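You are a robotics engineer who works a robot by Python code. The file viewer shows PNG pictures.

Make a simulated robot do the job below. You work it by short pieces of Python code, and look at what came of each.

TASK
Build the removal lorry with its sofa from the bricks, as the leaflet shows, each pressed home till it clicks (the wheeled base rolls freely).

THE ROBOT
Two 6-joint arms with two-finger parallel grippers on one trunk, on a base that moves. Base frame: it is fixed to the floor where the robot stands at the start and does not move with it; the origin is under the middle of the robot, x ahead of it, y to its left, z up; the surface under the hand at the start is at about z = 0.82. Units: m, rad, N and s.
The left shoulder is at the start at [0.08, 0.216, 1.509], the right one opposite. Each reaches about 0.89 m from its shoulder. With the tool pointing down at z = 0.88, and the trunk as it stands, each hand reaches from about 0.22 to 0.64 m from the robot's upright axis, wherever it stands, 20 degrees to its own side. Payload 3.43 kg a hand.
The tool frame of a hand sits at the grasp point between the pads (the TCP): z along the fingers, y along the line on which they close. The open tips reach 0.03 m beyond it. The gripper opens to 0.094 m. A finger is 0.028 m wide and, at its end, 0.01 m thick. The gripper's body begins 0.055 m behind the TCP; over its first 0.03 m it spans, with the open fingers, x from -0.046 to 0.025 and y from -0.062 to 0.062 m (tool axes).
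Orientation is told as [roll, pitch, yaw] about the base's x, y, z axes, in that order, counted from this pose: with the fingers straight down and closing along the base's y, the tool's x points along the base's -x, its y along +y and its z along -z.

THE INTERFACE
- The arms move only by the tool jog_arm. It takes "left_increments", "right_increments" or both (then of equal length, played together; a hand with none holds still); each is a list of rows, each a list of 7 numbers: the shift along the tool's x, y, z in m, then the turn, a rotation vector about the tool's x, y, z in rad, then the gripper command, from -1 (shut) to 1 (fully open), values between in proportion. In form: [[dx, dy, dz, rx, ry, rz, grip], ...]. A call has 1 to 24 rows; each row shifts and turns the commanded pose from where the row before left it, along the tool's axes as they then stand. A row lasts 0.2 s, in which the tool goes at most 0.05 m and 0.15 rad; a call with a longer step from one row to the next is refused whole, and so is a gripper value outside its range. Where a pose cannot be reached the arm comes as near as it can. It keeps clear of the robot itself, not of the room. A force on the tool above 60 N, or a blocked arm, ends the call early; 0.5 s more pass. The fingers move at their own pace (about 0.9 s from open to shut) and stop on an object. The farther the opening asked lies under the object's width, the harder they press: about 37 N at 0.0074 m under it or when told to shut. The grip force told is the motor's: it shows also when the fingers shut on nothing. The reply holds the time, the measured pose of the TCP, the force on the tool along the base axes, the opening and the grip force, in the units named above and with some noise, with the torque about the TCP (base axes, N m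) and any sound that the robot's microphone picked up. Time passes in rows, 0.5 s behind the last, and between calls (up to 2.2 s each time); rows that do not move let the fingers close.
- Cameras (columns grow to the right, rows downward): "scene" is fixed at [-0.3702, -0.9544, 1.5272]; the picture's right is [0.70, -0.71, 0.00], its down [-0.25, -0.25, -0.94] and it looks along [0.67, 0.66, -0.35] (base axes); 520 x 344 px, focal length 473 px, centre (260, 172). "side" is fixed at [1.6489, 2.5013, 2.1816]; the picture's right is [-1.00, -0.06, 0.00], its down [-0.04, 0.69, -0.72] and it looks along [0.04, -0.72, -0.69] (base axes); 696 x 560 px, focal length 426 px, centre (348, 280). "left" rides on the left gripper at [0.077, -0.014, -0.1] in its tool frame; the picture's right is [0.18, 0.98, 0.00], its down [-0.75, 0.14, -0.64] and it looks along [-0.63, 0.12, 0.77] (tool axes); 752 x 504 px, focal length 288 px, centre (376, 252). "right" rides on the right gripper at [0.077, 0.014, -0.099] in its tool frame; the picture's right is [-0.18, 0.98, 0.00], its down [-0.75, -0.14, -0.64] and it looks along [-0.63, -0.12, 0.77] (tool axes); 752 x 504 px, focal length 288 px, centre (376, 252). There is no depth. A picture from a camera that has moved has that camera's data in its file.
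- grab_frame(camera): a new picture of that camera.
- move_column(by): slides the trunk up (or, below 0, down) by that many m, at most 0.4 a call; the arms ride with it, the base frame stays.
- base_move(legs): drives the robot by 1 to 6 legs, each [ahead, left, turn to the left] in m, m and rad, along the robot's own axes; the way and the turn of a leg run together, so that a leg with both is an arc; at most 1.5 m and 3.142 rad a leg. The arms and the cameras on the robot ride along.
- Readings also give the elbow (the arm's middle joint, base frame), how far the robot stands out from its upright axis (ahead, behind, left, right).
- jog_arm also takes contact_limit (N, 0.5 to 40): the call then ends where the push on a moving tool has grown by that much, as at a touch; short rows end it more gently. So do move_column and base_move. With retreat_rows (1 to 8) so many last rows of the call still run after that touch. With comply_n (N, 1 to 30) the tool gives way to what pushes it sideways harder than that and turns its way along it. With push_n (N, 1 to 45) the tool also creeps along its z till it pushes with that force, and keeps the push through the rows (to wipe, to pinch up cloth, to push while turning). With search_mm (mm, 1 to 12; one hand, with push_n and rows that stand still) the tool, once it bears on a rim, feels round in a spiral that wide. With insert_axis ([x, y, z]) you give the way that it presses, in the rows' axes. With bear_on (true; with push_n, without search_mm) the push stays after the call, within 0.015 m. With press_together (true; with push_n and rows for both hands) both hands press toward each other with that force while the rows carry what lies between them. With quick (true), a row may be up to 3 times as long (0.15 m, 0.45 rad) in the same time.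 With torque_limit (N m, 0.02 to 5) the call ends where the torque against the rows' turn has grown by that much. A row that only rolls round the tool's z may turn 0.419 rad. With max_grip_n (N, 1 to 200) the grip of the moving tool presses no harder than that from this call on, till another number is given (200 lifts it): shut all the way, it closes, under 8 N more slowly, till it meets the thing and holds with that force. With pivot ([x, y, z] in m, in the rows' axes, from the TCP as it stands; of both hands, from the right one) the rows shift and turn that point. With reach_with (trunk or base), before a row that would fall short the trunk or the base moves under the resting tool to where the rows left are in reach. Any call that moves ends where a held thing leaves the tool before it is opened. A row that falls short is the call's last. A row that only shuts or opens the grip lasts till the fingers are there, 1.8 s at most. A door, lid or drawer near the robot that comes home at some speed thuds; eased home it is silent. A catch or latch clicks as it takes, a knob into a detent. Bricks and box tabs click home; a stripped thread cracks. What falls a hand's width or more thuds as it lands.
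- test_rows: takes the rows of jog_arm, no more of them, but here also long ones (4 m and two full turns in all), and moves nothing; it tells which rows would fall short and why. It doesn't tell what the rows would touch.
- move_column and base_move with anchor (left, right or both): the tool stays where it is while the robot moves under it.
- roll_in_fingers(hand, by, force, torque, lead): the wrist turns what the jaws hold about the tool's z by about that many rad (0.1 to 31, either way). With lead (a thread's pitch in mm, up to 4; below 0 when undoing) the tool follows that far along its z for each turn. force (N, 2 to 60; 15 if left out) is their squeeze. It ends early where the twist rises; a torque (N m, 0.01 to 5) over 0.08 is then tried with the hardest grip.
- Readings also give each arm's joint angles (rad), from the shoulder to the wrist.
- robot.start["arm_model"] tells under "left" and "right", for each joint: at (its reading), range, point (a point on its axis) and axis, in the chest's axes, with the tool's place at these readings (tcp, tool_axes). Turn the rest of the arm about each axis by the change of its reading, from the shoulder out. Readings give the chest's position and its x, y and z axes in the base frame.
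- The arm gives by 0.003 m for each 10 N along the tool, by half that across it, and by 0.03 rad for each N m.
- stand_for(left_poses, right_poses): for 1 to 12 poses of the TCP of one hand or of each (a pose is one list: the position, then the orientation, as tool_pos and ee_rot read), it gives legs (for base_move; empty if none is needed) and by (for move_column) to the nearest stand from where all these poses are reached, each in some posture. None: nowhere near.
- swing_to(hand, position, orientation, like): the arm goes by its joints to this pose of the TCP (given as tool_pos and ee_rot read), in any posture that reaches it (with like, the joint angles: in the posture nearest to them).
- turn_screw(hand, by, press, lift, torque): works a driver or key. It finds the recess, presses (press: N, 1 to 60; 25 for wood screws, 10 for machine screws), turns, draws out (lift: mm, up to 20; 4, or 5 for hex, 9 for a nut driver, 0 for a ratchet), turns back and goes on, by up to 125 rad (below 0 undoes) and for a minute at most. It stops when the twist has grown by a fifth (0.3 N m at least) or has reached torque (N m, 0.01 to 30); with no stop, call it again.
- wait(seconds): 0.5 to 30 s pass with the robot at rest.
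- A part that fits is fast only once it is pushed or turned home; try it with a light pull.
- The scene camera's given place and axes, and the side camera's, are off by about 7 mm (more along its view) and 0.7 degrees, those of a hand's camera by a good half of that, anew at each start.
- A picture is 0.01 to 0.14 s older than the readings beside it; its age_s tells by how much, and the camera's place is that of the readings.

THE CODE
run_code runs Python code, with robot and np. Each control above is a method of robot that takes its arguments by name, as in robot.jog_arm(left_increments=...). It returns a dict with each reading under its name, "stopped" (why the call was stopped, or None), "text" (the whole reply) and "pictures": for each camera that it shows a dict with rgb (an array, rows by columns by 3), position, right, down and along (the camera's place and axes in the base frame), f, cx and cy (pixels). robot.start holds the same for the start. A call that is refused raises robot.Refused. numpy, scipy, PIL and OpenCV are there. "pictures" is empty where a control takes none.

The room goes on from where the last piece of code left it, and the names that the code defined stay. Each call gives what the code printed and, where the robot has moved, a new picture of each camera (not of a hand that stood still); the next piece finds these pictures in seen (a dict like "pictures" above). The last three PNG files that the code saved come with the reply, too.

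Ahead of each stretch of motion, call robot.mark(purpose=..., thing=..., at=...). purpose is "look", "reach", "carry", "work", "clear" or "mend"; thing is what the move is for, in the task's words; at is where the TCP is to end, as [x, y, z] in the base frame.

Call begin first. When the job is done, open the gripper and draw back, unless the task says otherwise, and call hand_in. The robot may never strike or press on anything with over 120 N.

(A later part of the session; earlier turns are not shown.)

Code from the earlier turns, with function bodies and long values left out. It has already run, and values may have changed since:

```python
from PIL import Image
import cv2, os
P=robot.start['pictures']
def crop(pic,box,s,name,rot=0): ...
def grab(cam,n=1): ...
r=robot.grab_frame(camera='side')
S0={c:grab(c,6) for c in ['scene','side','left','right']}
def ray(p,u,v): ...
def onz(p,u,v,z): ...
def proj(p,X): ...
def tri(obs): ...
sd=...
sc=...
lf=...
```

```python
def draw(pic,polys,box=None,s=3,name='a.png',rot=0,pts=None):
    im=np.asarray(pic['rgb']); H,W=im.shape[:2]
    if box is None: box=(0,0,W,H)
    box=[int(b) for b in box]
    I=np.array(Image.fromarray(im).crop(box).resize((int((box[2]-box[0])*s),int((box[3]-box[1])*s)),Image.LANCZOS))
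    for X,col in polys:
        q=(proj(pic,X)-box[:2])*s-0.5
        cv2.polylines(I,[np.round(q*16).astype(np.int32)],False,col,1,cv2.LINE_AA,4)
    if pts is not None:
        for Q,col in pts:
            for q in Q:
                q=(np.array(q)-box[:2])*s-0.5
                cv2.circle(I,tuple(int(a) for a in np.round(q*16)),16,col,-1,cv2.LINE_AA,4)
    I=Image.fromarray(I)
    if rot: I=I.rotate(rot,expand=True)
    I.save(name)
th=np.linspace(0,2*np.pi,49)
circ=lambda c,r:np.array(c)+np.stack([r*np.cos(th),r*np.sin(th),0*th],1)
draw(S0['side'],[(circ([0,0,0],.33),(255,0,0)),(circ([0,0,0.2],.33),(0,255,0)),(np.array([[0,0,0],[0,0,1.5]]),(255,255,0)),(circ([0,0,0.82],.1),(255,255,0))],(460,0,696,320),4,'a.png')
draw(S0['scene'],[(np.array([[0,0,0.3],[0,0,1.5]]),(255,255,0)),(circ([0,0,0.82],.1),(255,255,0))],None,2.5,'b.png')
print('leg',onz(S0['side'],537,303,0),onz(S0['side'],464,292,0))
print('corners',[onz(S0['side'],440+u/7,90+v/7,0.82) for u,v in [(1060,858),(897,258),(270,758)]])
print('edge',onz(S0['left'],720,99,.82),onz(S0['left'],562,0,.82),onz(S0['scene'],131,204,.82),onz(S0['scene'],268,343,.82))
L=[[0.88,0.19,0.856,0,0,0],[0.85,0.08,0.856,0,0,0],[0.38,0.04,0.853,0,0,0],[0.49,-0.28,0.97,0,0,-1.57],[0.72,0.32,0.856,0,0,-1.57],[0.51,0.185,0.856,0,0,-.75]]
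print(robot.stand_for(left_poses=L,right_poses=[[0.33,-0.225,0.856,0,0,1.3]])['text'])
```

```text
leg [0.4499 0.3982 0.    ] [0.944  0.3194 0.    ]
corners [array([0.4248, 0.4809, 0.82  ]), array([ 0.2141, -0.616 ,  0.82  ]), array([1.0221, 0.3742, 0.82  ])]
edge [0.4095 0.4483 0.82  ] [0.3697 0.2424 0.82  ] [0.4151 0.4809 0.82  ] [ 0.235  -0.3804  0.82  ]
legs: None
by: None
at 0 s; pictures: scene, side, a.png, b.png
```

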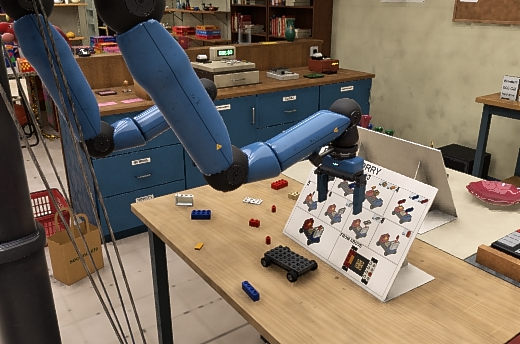

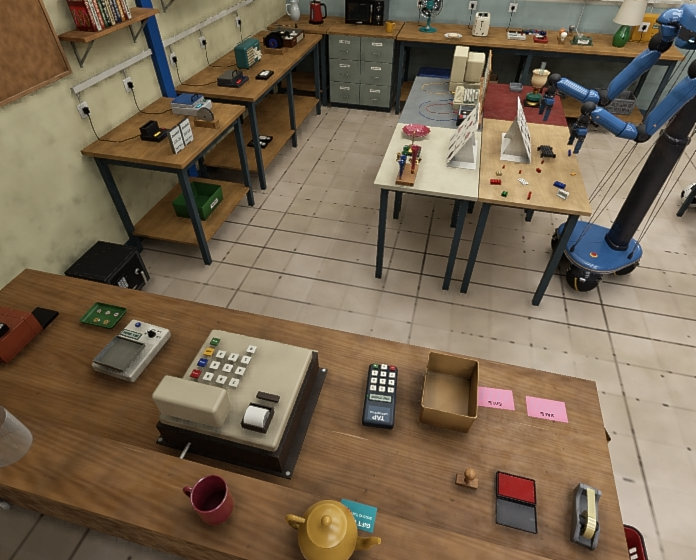

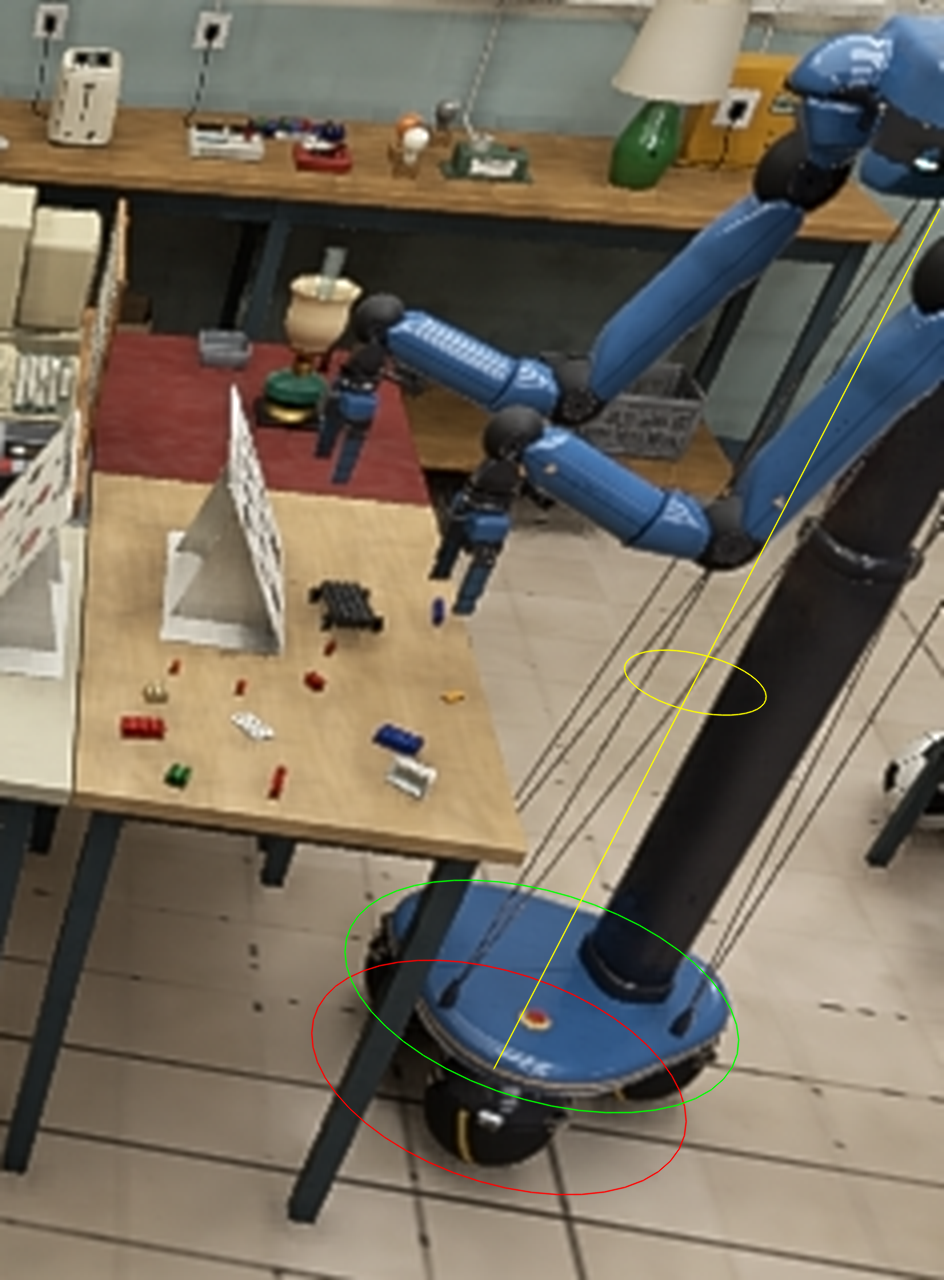

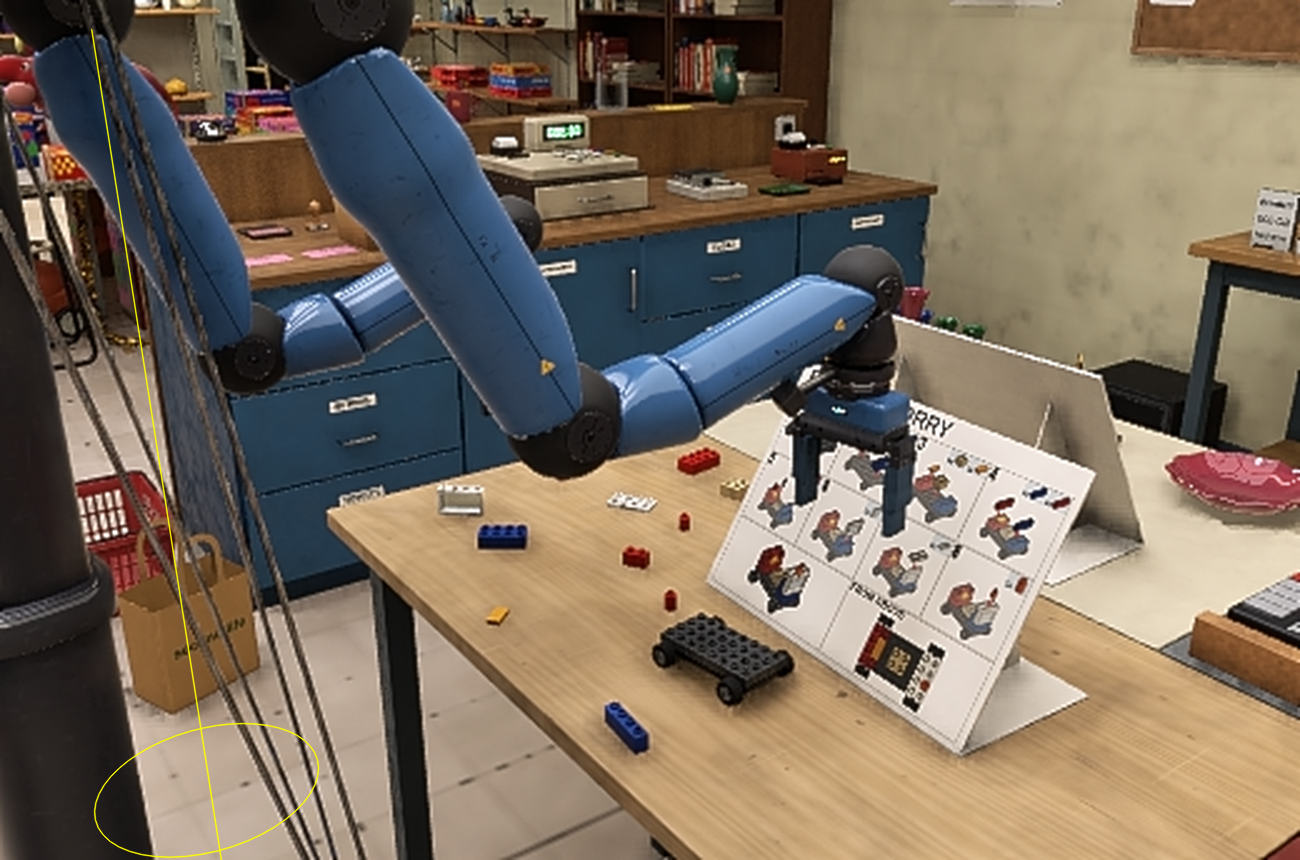

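```python
from scipy.spatial.transform import Rotation as Rot, Slerp
from scipy.optimize import least_squares
R0=np.diag([-1.,1,-1])
def RPY(r): return Rot.from_euler('xyz',r).as_matrix()@R0
def toRPY(R): return Rot.from_matrix(R@R0.T).as_euler('xyz')
AM=robot.start['arm_model']
def fk(hand,q):
    m=AM[hand];R=np.eye(3);t=np.zeros(3);pts=[]
    for i in range(7):
        p=np.array(m['point'][i]);a=np.array(m['axis'][i]);pts.append(R@p+t)
        if np.linalg.norm(a)<.5: continue
        Ri=Rot.from_rotvec(a/np.linalg.norm(a)*(q[i]-m['at'][i])).as_matrix()
        t=t+R@(p-Ri@p);R=R@Ri
    return R@np.array(m['tcp'])+t,R@np.array(m['tool_axes']).T,np.array(pts)
def ik(hand,p,R,stand,q0=None):
    x,y,h,d=stand;Rc=Rot.from_euler('z',h).as_matrix();c=np.array([x,y,1.509-d])
    pc=Rc.T@(np.array(p)-c);Rr=Rc.T@R
    m=AM[hand];idx=[0,1,3,4,5,6];rg=np.array(m['range'])[idx]
    q0=np.array(m['at'] if q0 is None else q0)[idx]
    def f(x):
        q=np.zeros(7);q[idx]=x;a,B,_=fk(hand,q)
        return np.r_[a-pc,.2*Rot.from_matrix(B@Rr.T).as_rotvec()]
    s=least_squares(f,np.clip(q0,rg[:,0]+1e-3,rg[:,1]-1e-3),bounds=(rg[:,0],rg[:,1]))
    q=np.zeros(7);q[idx]=s.x
    return q,np.linalg.norm(s.fun),fk(hand,q)[2]@Rc.T+c
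L1=.3643;L2=.3196
for d in [0,.05,.08,.1,.13]:
  out=[]
  for z in [.853,.90,.93,.96,1.0,1.02]:
    v=1.509-d-z-.205;ok=[]
    for h in np.arange(.1,.7,.005):
        D=np.hypot(h,v)
        if D>L1+L2-.008: continue
        a=np.arctan2(h,v)-np.arccos((L1**2+D*D-L2**2)/(2*L1*D))
        if L1*np.cos(a)-v<0.098: ok.append(h)
    ok=np.array(ok);g=np.where(np.diff(ok)>.006)[0]
    out.append(f"z{z}: {ok[0]:.2f}-{ok[-1]:.3f}"+(f" gap {ok[g[0]]:.2f}-{ok[g[0]+1]:.2f}" if len(g) else ''))
  print(d,out)
# scene/side camera tilt corrections from parts seen by the hand cameras
def fixcam(pic,obs):
    A=np.stack([pic['right'],pic['down'],pic['along']],1)
    def mk(x):
        B=Rot.from_rotvec(x[:3]).as_matrix()@A;p=dict(pic);p['right'],p['down'],p['along']=B.T;p['position']=np.array(pic['position'])+x[3:];return p
    s=least_squares(lambda x:np.r_[np.concatenate([proj(mk(x),X)-uv for X,uv in obs]),x[:3]/.012,x[3:]/.007],np.zeros(6));print(s.x,s.fun)
    return mk(s.x)
known={k:onz(S0['left'],*lf[k],z) for k,z in [('r1a',.831),('r1b',.831),('white',.825),('blue24',.831),('win',.84)]}
SC=fixcam(S0['scene'],[(known[k],np.array([120+sc[k][0]/6,160+sc[k][1]/6])) for k in known]+[(onz(S0['right'],227,117,.82),np.array([270+685/6,130+1028/6]))])
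SD=fixcam(S0['side'],[(known[k],np.array([440+sd[k][0]/7,90+sd[k][1]/7])) for k in known])
for k in sd:
    z={'tile':.824,'base':.848,'win':.84,'white':.825}.get(k,.831)
    print(k,onz(SD,440+sd[k][0]/7,90+sd[k][1]/7,z),onz(SC,120+sc[k][0]/6,160+sc[k][1]/6,z) if k in sc else '')
```

```text
0 ['z0.853: 0.10-0.500', 'z0.9: 0.10-0.540', 'z0.93: 0.10-0.560', 'z0.96: 0.10-0.580', 'z1.0: 0.10-0.600', 'z1.02: 0.10-0.610']
0.05 ['z0.853: 0.10-0.540', 'z0.9: 0.10-0.575', 'z0.93: 0.10-0.590', 'z0.96: 0.10-0.605', 'z1.0: 0.10-0.625 gap 0.21-0.40', 'z1.02: 0.10-0.630 gap 0.15-0.46']
0.08 ['z0.853: 0.10-0.560', 'z0.9: 0.10-0.590', 'z0.93: 0.10-0.605', 'z0.96: 0.10-0.620 gap 0.26-0.35', 'z1.0: 0.10-0.635 gap 0.13-0.48', 'z1.02: 0.10-0.640 gap 0.10-0.51']
0.1 ['z0.853: 0.10-0.575', 'z0.9: 0.10-0.600', 'z0.93: 0.10-0.615', 'z0.96: 0.10-0.630 gap 0.18-0.43', 'z1.0: 0.10-0.640 gap 0.10-0.51', 'z1.02: 0.54-0.650']
0.13 ['z0.853: 0.10-0.590', 'z0.9: 0.10-0.615', 'z0.93: 0.10-0.630 gap 0.18-0.43', 'z0.96: 0.10-0.640 gap 0.12-0.50', 'z1.0: 0.55-0.650', 'z1.02: 0.57-0.655']
[ 0.0036  0.0118 -0.0108 -0.0024  0.0007 -0.0045] [-0.3026 -1.0956 -0.0408 -0.603  -0.0984  0.0199  0.4483  0.3103  0.3854  0.4301 -0.3519  1.004   0.3039  0.9839 -0.9017 -0.3409  0.0938 -0.6386]
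[-0.0054  0.0011  0.0013  0.0001 -0.0006  0.0006] [-0.026   0.274  -0.0039 -0.0144  0.1528 -0.1673  0.1697 -0.1795 -0.2839 -0.0004 -0.4483  0.0932  0.1057  0.0077 -0.0863  0.0857]
base [ 0.4864 -0.2189  0.848 ] [ 0.4753 -0.2357  0.848 ]
blue14 [ 0.3253 -0.2322  0.831 ] [ 0.3203 -0.2411  0.831 ]
r1a [ 0.54   -0.0957  0.831 ] [ 0.5367 -0.0974  0.831 ]
r12 [0.594 0.018 0.831] [0.5895 0.013  0.831 ]
r1b [0.714  0.0432 0.831 ] [0.7103 0.0395 0.831 ]
r1c [ 0.8039 -0.0141  0.831 ] 
tan [0.8511 0.0676 0.831 ] [0.8461 0.0624 0.831 ]
red24 [0.8896 0.1738 0.831 ] [0.8876 0.1714 0.831 ]
green [0.8635 0.306  0.831 ] 
white [0.7187 0.1498 0.825 ] [0.7175 0.1474 0.825 ]
red14 [0.7236 0.3141 0.831 ] 
blue24 [0.5129 0.1865 0.831 ] [0.5116 0.1871 0.831 ]
win [0.5327 0.3044 0.84  ] [0.5356 0.3083 0.84  ]
tile [0.3848 0.0385 0.824 ] [0.3801 0.0362 0.824 ]
leafBL [ 0.6228 -0.0736  0.831 ] [ 0.6027 -0.0975  0.831 ]
leafBR [ 0.5237 -0.4776  0.831 ]
at 0 s; pictures: none, as the robot has not moved
```

```python
import time
t=time.time()
for i in range(4):
    p=robot.grab_frame(camera='left')['pictures']['left'];print(p['position'],p['along'],p['right'],p['rgb'].mean((0,1)),repr(float(p['position'][0])))
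print(time.time()-t)
for h in ['left','right']:
    R=RPY(robot.start[h+'_ee_rot']);p=robot.start['pictures'][h]
    print(R.T@(p['position']-robot.start[h+'_tool_pos']),R.T@p['right'],R.T@p['down'],R.T@p['along'])
def fingerbox(w):
    out=[]
    for s in (1,-1):
        out.append(np.array([[.014,s*w/2,-.055],[.014,s*w/2,.03],[-.014,s*w/2,.03],[-.014,s*w/2,-.055]]))
        out.append(np.array([[.014,s*w/2,.03],[.014,s*(w/2+.01),.03],[.014,s*(w/2+.01),0]]))
    return out
for h,n in [('left','a.png'),('right','b.png')]:
    R=RPY(robot.start[h+'_ee_rot']);t=np.array(robot.start[h+'_tool_pos'])
    p=dict(S0[h]);p['rgb']=(255*(p['rgb']/255.)**.55).astype(np.uint8)
    draw(p,[(X@R.T+t,(255,0,0)) for X in fingerbox(.094)],(120,140,620,340),3.2,n,180)
```

```text
[0.4062 0.0862 1.15  ] [ 0.6307  0.1182 -0.767 ] [-0.1843  0.9829 -0.0001] [120.319  107.7293  91.4129] 0.4062
[0.4062 0.0862 1.15  ] [ 0.6307  0.1182 -0.767 ] [-0.1843  0.9829 -0.0001] [125.0158 111.9947  95.1225] 0.4062
[0.4062 0.0862 1.15  ] [ 0.6307  0.1182 -0.767 ] [-0.1843  0.9829 -0.0001] [130.7455 117.2156  99.6482] 0.4062
[0.4062 0.0862 1.15  ] [ 0.6307  0.1182 -0.767 ] [-0.1843  0.9829 -0.0001] [116.2083 103.9892  88.1719] 0.4062
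1.3158001899719238
[ 0.0781 -0.0146 -0.0991] [0.1833 0.9831 0.0011] [-0.754   0.1414 -0.6415] [-0.6308  0.1168  0.7671]
[ 0.0777  0.0164 -0.099 ] [-0.1842  0.9829 -0.0021] [-0.7546 -0.1427 -0.6405] [-0.6298 -0.1163  0.768 ]
at 0 s; pictures: a.png, b.png
```

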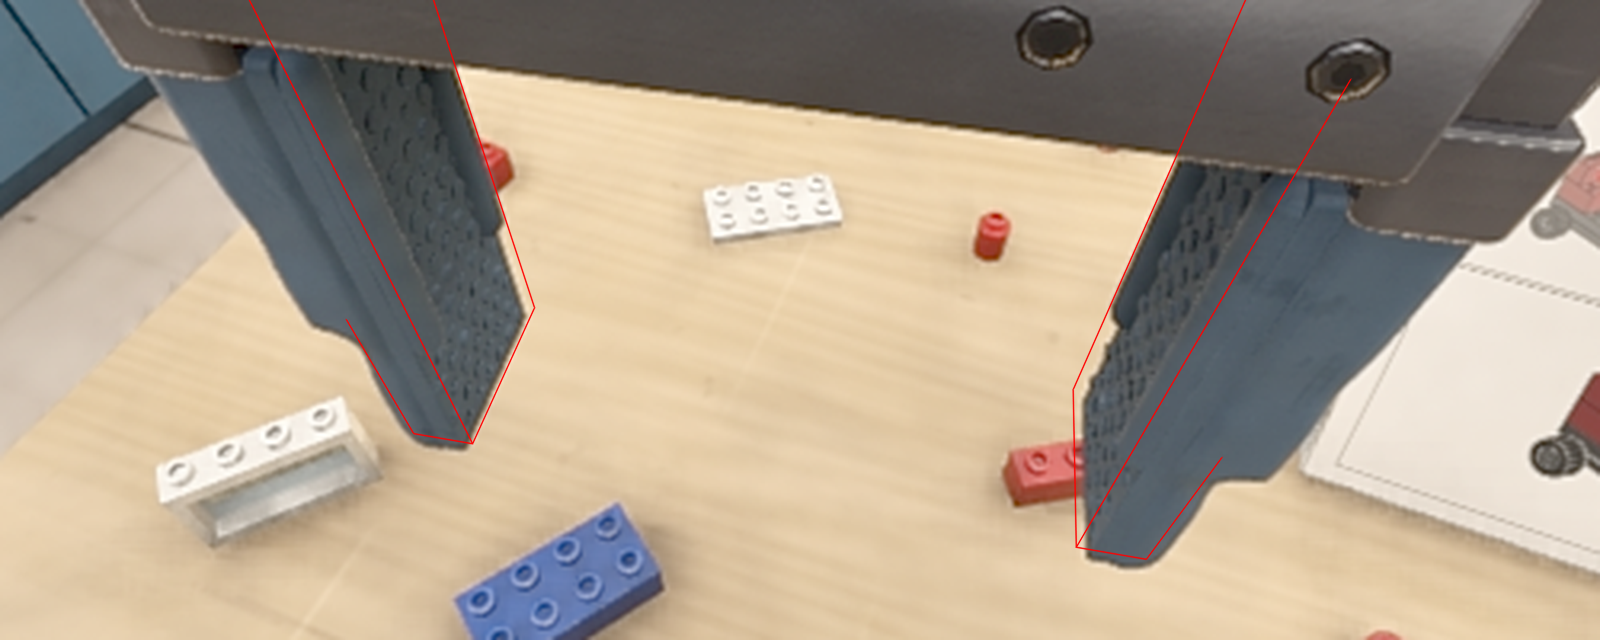

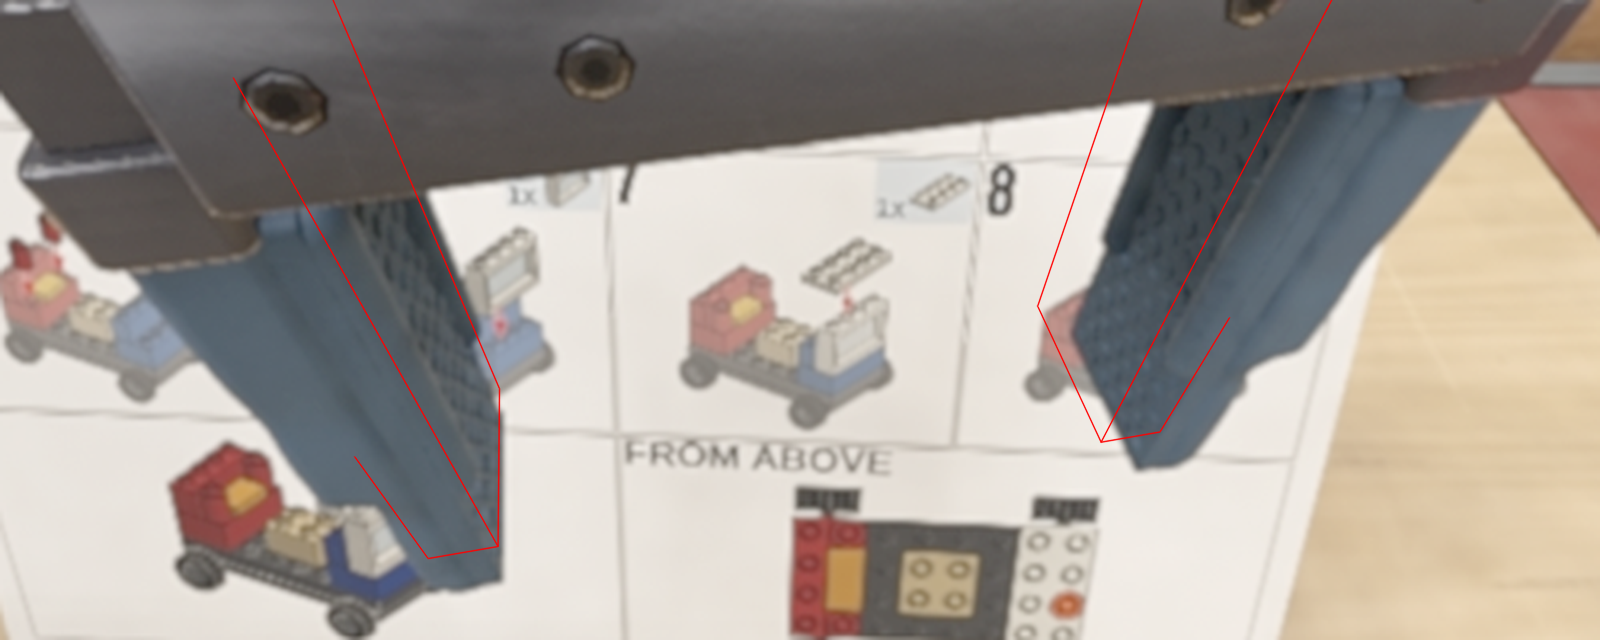

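```python
ST=dict(robot.start);LOG=[]
def upd(r,show=True):
    global ST
    ST=r;LOG.append({k:v for k,v in r.items() if k!='pictures'})
    if show: print(r['text'])
    return r
robot.mark(purpose='reach',thing='red 2x4 brick',at=[0.889,0.173,0.857])
r=upd(robot.base_move(legs=[[0.155,0.083,-0.524]]))
```

```text
clock: 2.6
left_tool_pos: [0.6409, -0.1207, 1.0514]
left_ee_rot: [-0.001, 0.001, -0.526]
left_force: [0.8, -0.4, 0.5]
left_torque: [-0.01, -0.01, -0.03]
left_grip_width: 0.0939
left_gripper_force: 0.0
left_joint angles: [-0.276, 0.218, 0.0, 1.766, 0.0, -1.984, 0.276]
left_elbow: [0.4285, 0.1008, 1.164]
right_tool_pos: [0.4671, -0.53, 1.0514]
right_ee_rot: [-0.001, 0.002, -0.527]
right_force: [-0.5, 0.3, -0.4]
right_torque: [0.01, -0.02, 0.0]
right_grip_width: 0.0943
right_gripper_force: 0.0
right_joint angles: [0.264, 0.368, 0.0, 1.548, 0.0, -1.916, -0.264]
right_elbow: [0.2473, -0.3115, 1.1829]
trunk travel left (down, up): [-0.84, 0.0]
robot x, y, heading: [0.1715, 0.0342, -0.524]
stands out: [0.588, 0.375, 0.343, 0.402]
chest position: [0.173, 0.0354, 1.5092]
chest axes: [[0.8639, -0.5036, -0.0011], [0.5036, 0.8639, 0.0], [0.001, -0.0006, 1.0]]
at 3 s; pictures: scene, right, left, side
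```

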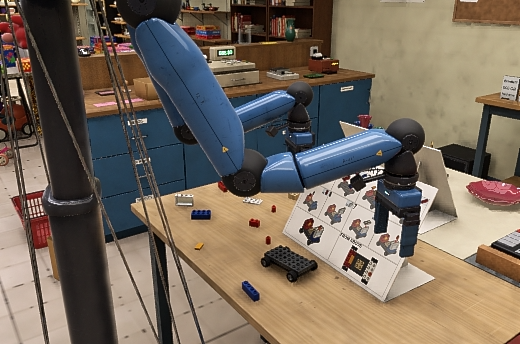

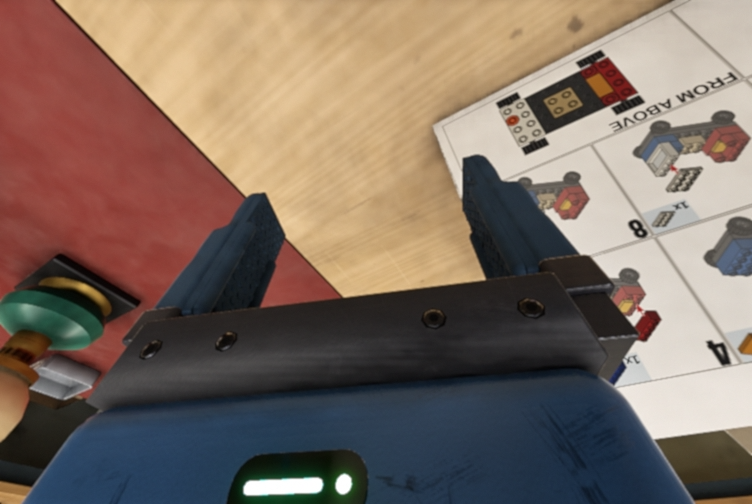

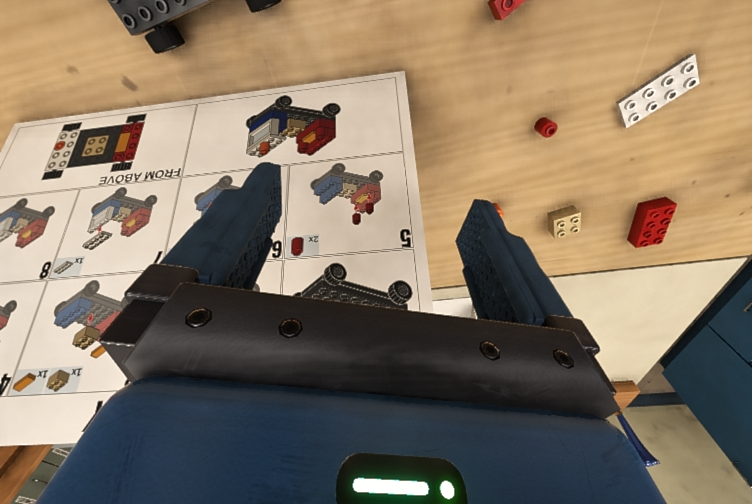

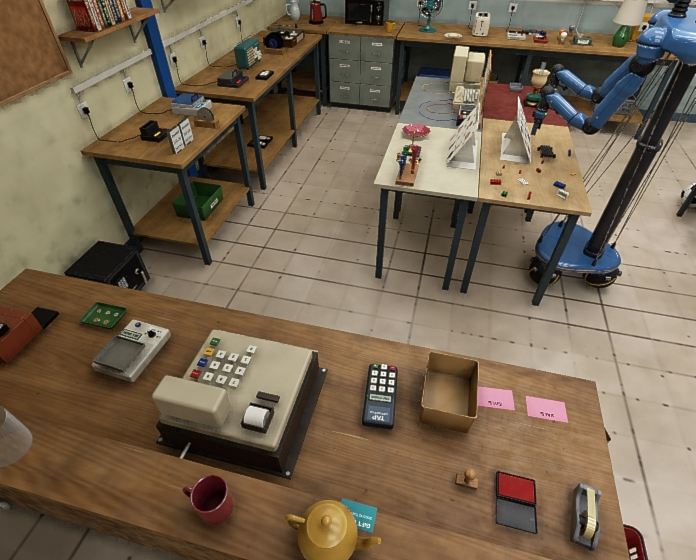

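```python
S1={c:grab(c,5) for c in ['scene','left','right']}
for c in S1: S1[c]['st']=LOG[-1]
for c in S0: S0[c]['st']={k:v for k,v in robot.start.items() if k!='pictures'}
BL=onz(S1['left'],405,71,.821);BR=onz(S1['left'],15,123,.821);print(BL,BR,onz(S1['right'],433,126,.821))
ex=(BR-BL)/np.linalg.norm(BR-BL);back=np.cross([0,0,1],ex)
def rect(p,name,tilt=26,box=(0,0,.44,.31),s=3600):
    up=np.sin(np.radians(tilt))*back+np.cos(np.radians(tilt))*np.array([0,0,1])
    a,b=np.meshgrid(np.arange(box[0],box[2],1/s),np.arange(box[3],box[1],-1/s))
    q=proj(p,BL+a[...,None]*ex+b[...,None]*up).astype(np.float32)-.5
    Image.fromarray(cv2.remap(p['rgb'],q[...,0],q[...,1],cv2.INTER_CUBIC)).save(name)
rect(S1['left'],'a.png');rect(S1['right'],'b.png',box=(.2,0,.44,.31))
crop(S1['left'],(470,30,720,270),5,'c.png',180)
```

```text
[ 0.6183 -0.0823  0.821 ] [ 0.5237 -0.4919  0.821 ] [ 0.5204 -0.4949  0.821 ]
at 3 s; pictures: a.png, b.png, c.png
```

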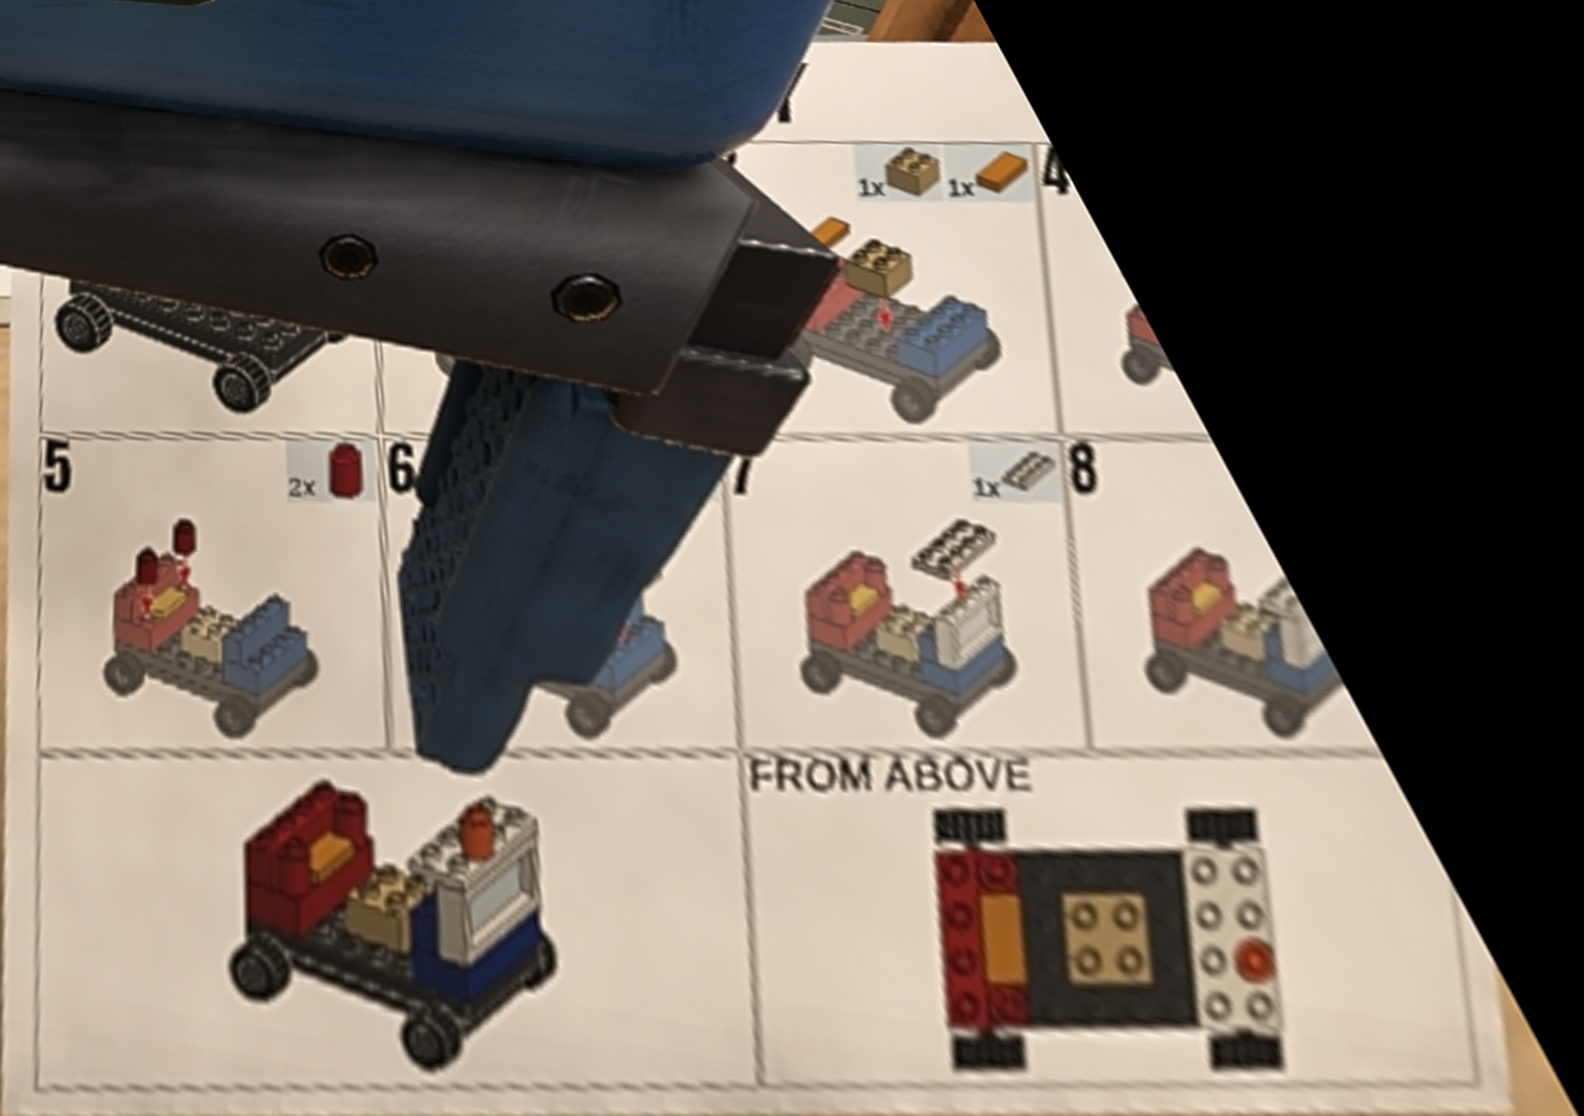

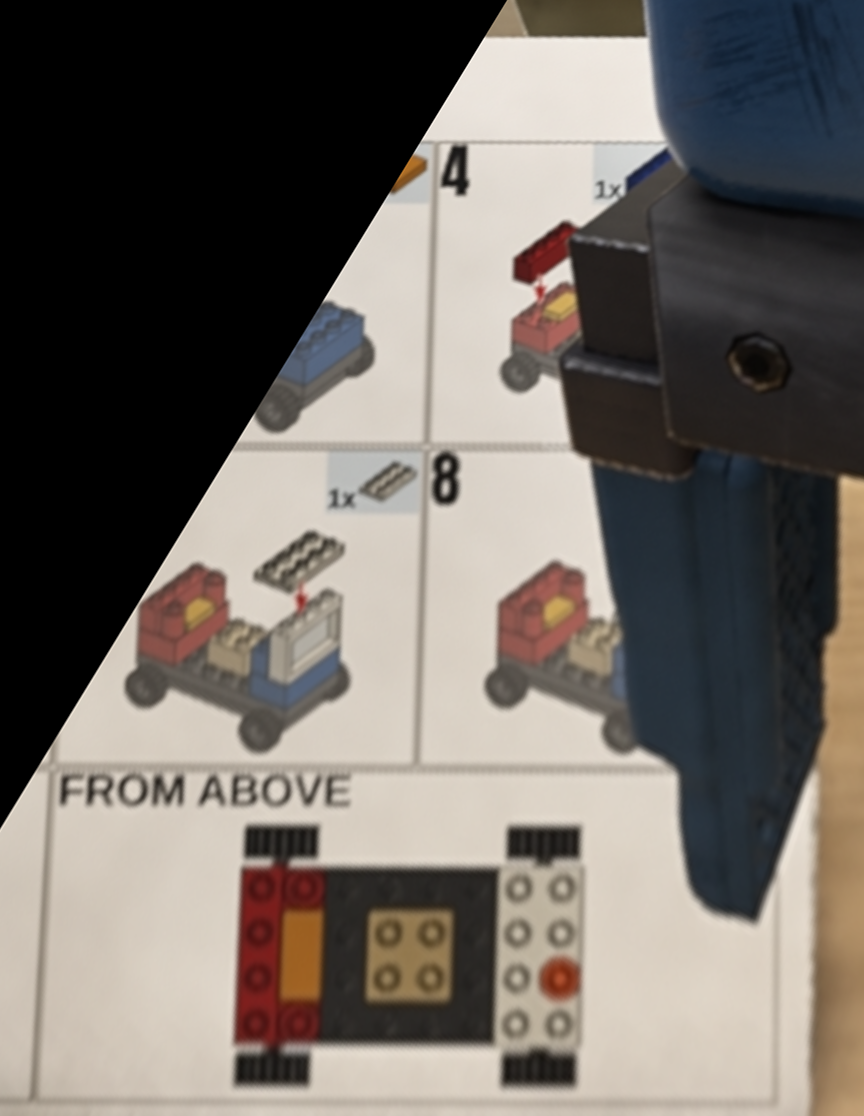

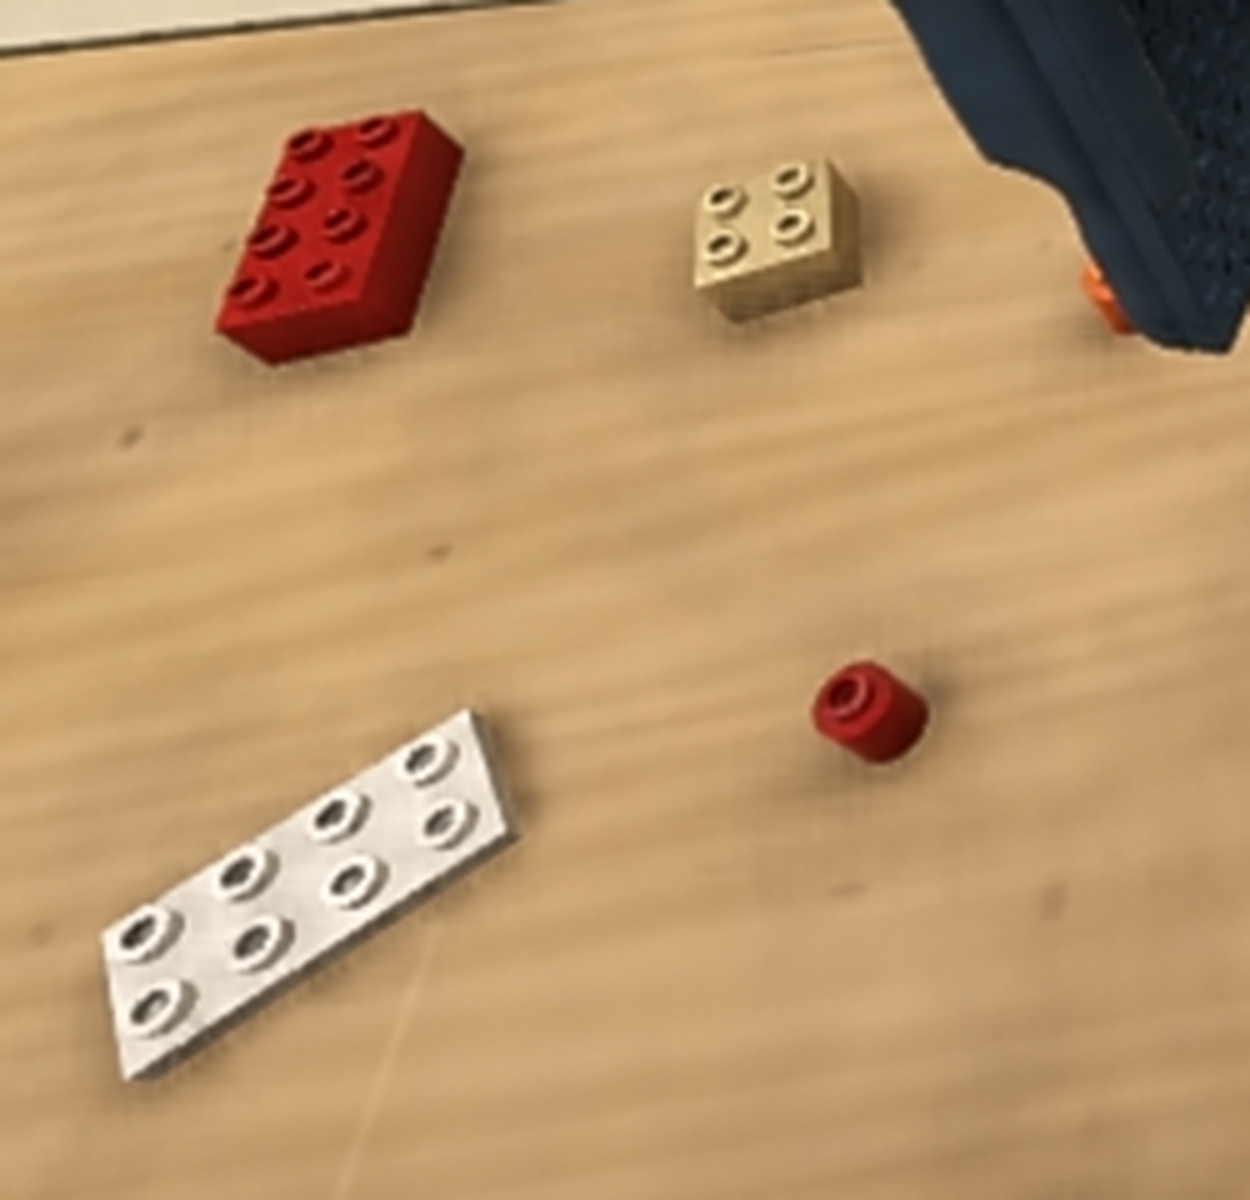

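```python
from scipy import ndimage as ndi
PI=.016;HB=.0192;HP=.0064;RS=.0048;HS=.0034;RI=.003;GAP=.0002
def Rz(a): return Rot.from_euler('z',a).as_matrix()
# object frame: origin at the middle of the underside, x along nx
SHAPE={'red24':(4,2,HB,'b'),'blue24':(4,2,HB,'b'),'tan':(2,2,HB,'b'),'tile':(2,1,HP,'t'),'blue14':(4,1,HB,'b'),'red14':(4,1,HB,'b'),
 'r1a':(1,1,HB,'r'),'r1b':(1,1,HB,'r'),'lamp':(1,1,HB,'r'),'win':(4,1,2*HB,'b'),'white':(4,2,HP,'b'),'r12':(2,1,HB,'b'),'green':(2,2,HB,'b'),'base':(4,8,HP,'b')}
def studs(n):
    nx,ny,H,k=SHAPE[n]
    if k=='t': return np.zeros((0,3))
    return np.array([[(i-(nx-1)/2)*PI,(j-(ny-1)/2)*PI,H] for i in range(nx) for j in range(ny)])
def prims(n,T):
    nx,ny,H,k=SHAPE[n];R,t=T;out=[]
    if k=='r': out.append(('c',R,t,PI/2-GAP,H))
    else: out.append(('b',R,t+R@[0,0,H/2],np.array([nx*PI/2-GAP,ny*PI/2-GAP,H/2])))
    for s in studs(n): out.append(('c',R,t+R@s,RS,HS))
    return out
def edges(n,camloc):
    nx,ny,H,k=SHAPE[n];P=[];Tn=[];K=[]
    def line(a,b,kind):
        a=np.array(a);b=np.array(b);L=np.linalg.norm(b-a);m=max(2,int((L-.002)/.001))
        for s in np.linspace(.001/L,1-.001/L,m): P.append(a+s*(b-a));Tn.append((b-a)/L);K.append(kind)
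    def cir(c,r,m,kind):
        for a in np.arange(m)*2*np.pi/m: P.append(c+r*np.array([np.cos(a),np.sin(a),0]));Tn.append([-np.sin(a),np.cos(a),0]);K.append(kind)
    if k=='r':
        r=PI/2-GAP;cir(np.array([0,0,H]),r,48,0);cir(np.zeros(3),r,48,1)
        a0=np.arctan2(camloc[1],camloc[0]);da=np.arccos(min(1,r/np.hypot(*camloc[:2])))
        for a in (a0+da,a0-da): line([r*np.cos(a),r*np.sin(a),0],[r*np.cos(a),r*np.sin(a),H],2)
    else:
        a,b=nx*PI/2-GAP,ny*PI/2-GAP;C=[(a,b),(-a,b),(-a,-b),(a,-b)]
        for i in range(4):
            line([*C[i],H],[*C[(i+1)%4],H],0)
            if n!='base': line([*C[i],0],[*C[(i+1)%4],0],1);line([*C[i],0],[*C[i],H],2)
    for s in studs(n):
        cir(s+[0,0,HS],RS,20,3);cir(s+[0,0,HS],RI,14,4);cir(s,RS,20,5)
    return np.array(P),np.array(Tn),np.array(K)
def hidden(o,X,prs,eps=.00012):
    hid=np.zeros(len(X),bool)
    for pr in prs:
        R,c=pr[1],pr[2];oo=R.T@(o-c);D=(X-o)@R;D=np.where(abs(D)<1e-12,1e-12,D)
        if pr[0]=='b':
            h=pr[3]-eps;a=(-h-oo)/D;b=(h-oo)/D;t0=np.minimum(a,b).max(1);t1=np.maximum(a,b).min(1)
        else:
            r,H=pr[3]-eps,pr[4];A=(D[:,:2]**2).sum(1);B=D[:,:2]@oo[:2];C=oo[:2]@oo[:2]-r*r;q=B*B-A*C;sq=np.sqrt(np.maximum(q,0))
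            a=(eps-oo[2])/D[:,2];b=(H-eps-oo[2])/D[:,2]
            t0=np.maximum((-B-sq)/A,np.minimum(a,b));t1=np.where(q>0,np.minimum((-B+sq)/A,np.maximum(a,b)),-1)
        hid|=(t0<t1)&(t0<1)&(t1>0)
    return hid
def gripprims(T,w,m=.0012):
    R,t=T;out=[]
    for s in (1,-1):
        out.append(('b',R,t+R@[0,s*(w/2+.005),.0],np.array([.014+m,.005+m*.6,.03+m])))
        out.append(('b',R,t+R@[0,s*(w/2+.0105),-.03],np.array([.016+m,.0105+m*.6,.035+m])))
    out.append(('b',R,t+R@[-.01,0,-.085],np.array([.036+m,.064,.03+m])))
    return out
def ortho(A):
    u,_,v=np.linalg.svd(A);return u@v
def camR(p): return ortho(np.stack([p['right'],p['down'],p['along']],1))
for h in ['left','right']:
    for S in (S0,S1):
        st=S[h]['st'];R=RPY(st[h+'_ee_rot']);print(h,R.T@(S[h]['position']-st[h+'_tool_pos']),Rot.from_matrix(R.T@camR(S[h])).as_rotvec())
def measure(pic,n,T,occ,rng=2.,thr=2.,kinds=None):
    R,t=T;o=np.array(pic['position']);P,Tn,K=edges(n,R.T@(o-t));X=P@R.T+t
    ok=~hidden(o,X,prims(n,T)+occ)&((X-o)@pic['along']>.02)
    if kinds is not None: ok&=np.isin(K,kinds)
    q=proj(pic,X);H,W=pic['rgb'].shape[:2];ok&=(q[:,0]>4)&(q[:,0]<W-4)&(q[:,1]>4)&(q[:,1]<H-4)
    P,Tn,K,X,q=P[ok],Tn[ok],K[ok],X[ok],q[ok]
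    if len(P)==0: return None
    d=proj(pic,X+1e-4*Tn@R.T)-q;d/=np.linalg.norm(d,axis=1)[:,None];N=np.stack([-d[:,1],d[:,0]],1)
    if 'sp' not in pic: 
        I=16*np.sqrt(pic['rgb'].astype(float)+8) if pic.get('gam') else pic['rgb'].astype(float)
        pic['sp']=[ndi.spline_filter(ndi.gaussian_filter(I[...,c],.5)) for c in range(3)]
    s=np.arange(-rng-.25,rng+.26,.125);Q=q[:,None]+s[None,:,None]*N[:,None]
    V=np.stack([ndi.map_coordinates(c,[Q[...,1]-.5,Q[...,0]-.5],prefilter=False,mode='nearest') for c in pic['sp']],-1)
    G=np.linalg.norm(np.gradient(V,.125,axis=1),axis=2)
    pk=np.zeros_like(G,bool);pk[:,2:-2]=(G[:,2:-2]>=G[:,1:-3])&(G[:,2:-2]>G[:,3:-1])
    Sc=np.where(pk,G,0)*np.exp(-.5*(s/(rng*.7))**2);j=Sc.argmax(1);i=np.arange(len(j));g=np.where(pk[i,j],G[i,j],0)
    ok=g>thr
    return dict(P=P[ok],q=Q[i,j][ok],N=N[ok],w=np.minimum(1,g[ok]/20),K=K[ok],Tn=Tn[ok],n0=len(P))
def resid(pic,T,m): return ((proj(pic,m['P']@T[0].T+T[1])-m['q'])*m['N']).sum(1)
def mul(A,B): return (A[0]@B[0],A[0]@B[1]+A[1])
def inv(A): return (A[0].T,-A[0].T@A[1])
ID=(np.eye(3),np.zeros(3))
def nudge(T,x): return (Rot.from_rotvec(x[3:]).as_matrix()@T[0],T[1]+x[:3])
def fit(pic,parts,T,occ=[],sig=(.01,.01,1e-6,1e-6,1e-6,.2),rngs=(3,3,2,2,1.25,1.25,1.25),quiet=False):
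    if isinstance(parts,str): parts={parts:ID}
    x=np.zeros(6);sig=np.array(sig)
    for rng in rngs:
        Tc=nudge(T,x);M={}
        for n,L in parts.items():
            oth=[p for k,L2 in parts.items() if k!=n for p in prims(k,mul(Tc,L2))]
            m=measure(pic,n,mul(Tc,L),occ+oth,rng)
            if m is not None and len(m['P']): M[n]=m
        f=lambda y:np.r_[np.concatenate([resid(pic,mul(nudge(T,y*sig),parts[n]),m)*m['w'] for n,m in M.items()])/.3,np.tile(y/2,36)]
        s=least_squares(f,x/sig,loss='soft_l1' if rng>1.5 else 'cauchy');x=s.x*sig
    Tc=nudge(T,x);r=np.concatenate([resid(pic,mul(Tc,parts[n]),m) for n,m in M.items()])
    if not quiet: print(list(parts),'n',len(r),'/',sum(m['n0'] for m in M.values()),'med',round(np.median(abs(r)),2),'pos',Tc[1],'rpy deg',np.degrees(Rot.from_matrix(Tc[0]).as_euler('xyz')).round(2))
    return Tc,M
def overlay(pic,objs,name,occ=[],s=None,box=None,gam=.8,mar=14):
    o=np.array(pic['position']);Q=[];al=[p for n,T in objs for p in prims(n,T)]+occ
    for n,T in objs:
        P,_,K=edges(n,T[0].T@(o-T[1]));X=P@T[0].T+T[1];Q.append(proj(pic,X[~hidden(o,X,al)]))
    A=np.concatenate(Q);H,W=pic['rgb'].shape[:2]
    if box is None: box=(max(0,A[:,0].min()-mar),max(0,A[:,1].min()-mar),min(W,A[:,0].max()+mar),min(H,A[:,1].max()+mar))
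    if s is None: s=int(min(10,1400/(box[2]-box[0]),1100/(box[3]-box[1])))
    p=dict(pic);p['rgb']=(255*(pic['rgb']/255.)**gam).astype(np.uint8)
    draw(p,[],box,s,name,180,[(A,(0,255,0))])
def from2(pic,a,b,h,zt=.82):
    A=onz(pic,*a,zt+h);B=onz(pic,*b,zt+h);c=(A+B)/2;c[2]=zt
    return c,np.arctan2(*(B-A)[1::-1])
cc=lambda u,v:(720-u/5,270-v/5)
OBJ={}
c,a=from2(S1['left'],cc(216,328),cc(421,110),HB);OBJ['red24']=(Rz(a+np.arctan(.5)),c)
c,a=from2(S1['left'],cc(696,289),cc(828,158),HB);OBJ['tan']=(Rz(a+np.pi/4),c)
c,a=from2(S1['left'],cc(102,932),cc(503,830),HP);OBJ['white']=(Rz(a+np.arctan(.5)),c)
c,a=from2(S1['left'],cc(847,694),cc(847,695),HB+HS);OBJ['r1b']=(np.eye(3),c)
for n in OBJ: OBJ[n],M=fit(S1['left'],n,OBJ[n])
overlay(S1['left'],list(OBJ.items()),'a.png')
cc=lambda u,v:(600-u/6,240-v/6)
c,a=from2(S0['left'],cc(731,525),cc(1118,472),HB);OBJ['blue24']=(Rz(a+np.arctan(.5)),c)
c,a=from2(S0['left'],cc(172,275),cc(537,207),2*HB);OBJ['win']=(Rz(a+np.arctan(.25)),c)
for n in ['blue24','win']: OBJ[n],M=fit(S0['left'],n,OBJ[n],sig=(.01,.01,.01,1e-6,1e-6,.2))
overlay(S0['left'],[(n,OBJ[n]) for n in ['blue24','win']],'b.png')
cc=lambda u,v:(752-u/3.5,320-v/3.5)
A=onz(S0['right'],*cc(636,957),.848);B=onz(S0['right'],*cc(1167,873),.848);print(A,B,np.linalg.norm(A-B))
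a=np.arctan2(*(A-B)[1::-1])-np.pi/2
OBJ['base'],M=fit(S0['right'],'base',(Rz(a),(A+B)/2+Rz(a)@[-.032,0,-HP]),sig=(.01,.01,.01,1e-6,1e-6,.2))
overlay(S0['right'],[('base',OBJ['base'])],'c.png')
```

```text
left [ 0.0781 -0.0146 -0.0991] [-0.5787 -0.4823  1.3258]
left [ 0.0777 -0.0138 -0.0973] [-0.5799 -0.4818  1.3259]
right [ 0.0777  0.0164 -0.099 ] [-0.506  -0.606   1.6775]
right [ 0.0775  0.0141 -0.0987] [-0.506  -0.6094  1.6775]
['red24'] n 661 / 673 med 0.25 pos [0.8932 0.1771 0.82  ] rpy deg [ 0.    0.   -1.66]
['tan'] n 399 / 403 med 0.25 pos [0.8525 0.0688 0.82  ] rpy deg [ 0.   -0.    3.55]
['white'] n 634 / 642 med 0.25 pos [0.7211 0.1507 0.82  ] rpy deg [  0.     0.   -68.21]
['r1b'] n 148 / 153 med 0.14 pos [0.7159 0.0436 0.82  ] rpy deg [  0.    -0.   -12.68]
['blue24'] n 630 / 637 med 0.25 pos [0.5151 0.1854 0.8173] rpy deg [  0.    -0.   -44.81]
['win'] n 502 / 511 med 0.13 pos [0.5352 0.3021 0.8199] rpy deg [  0.     0.   -51.85]
[ 0.5154 -0.1651  0.848 ] [ 0.509  -0.2947  0.848 ] 0.12969390411572457
['base'] n 993 / 1026 med 0.25 pos [ 0.4798 -0.229   0.8461] rpy deg [-0.   -0.   -2.85]
at 3 s; pictures: a.png, b.png, c.png
```

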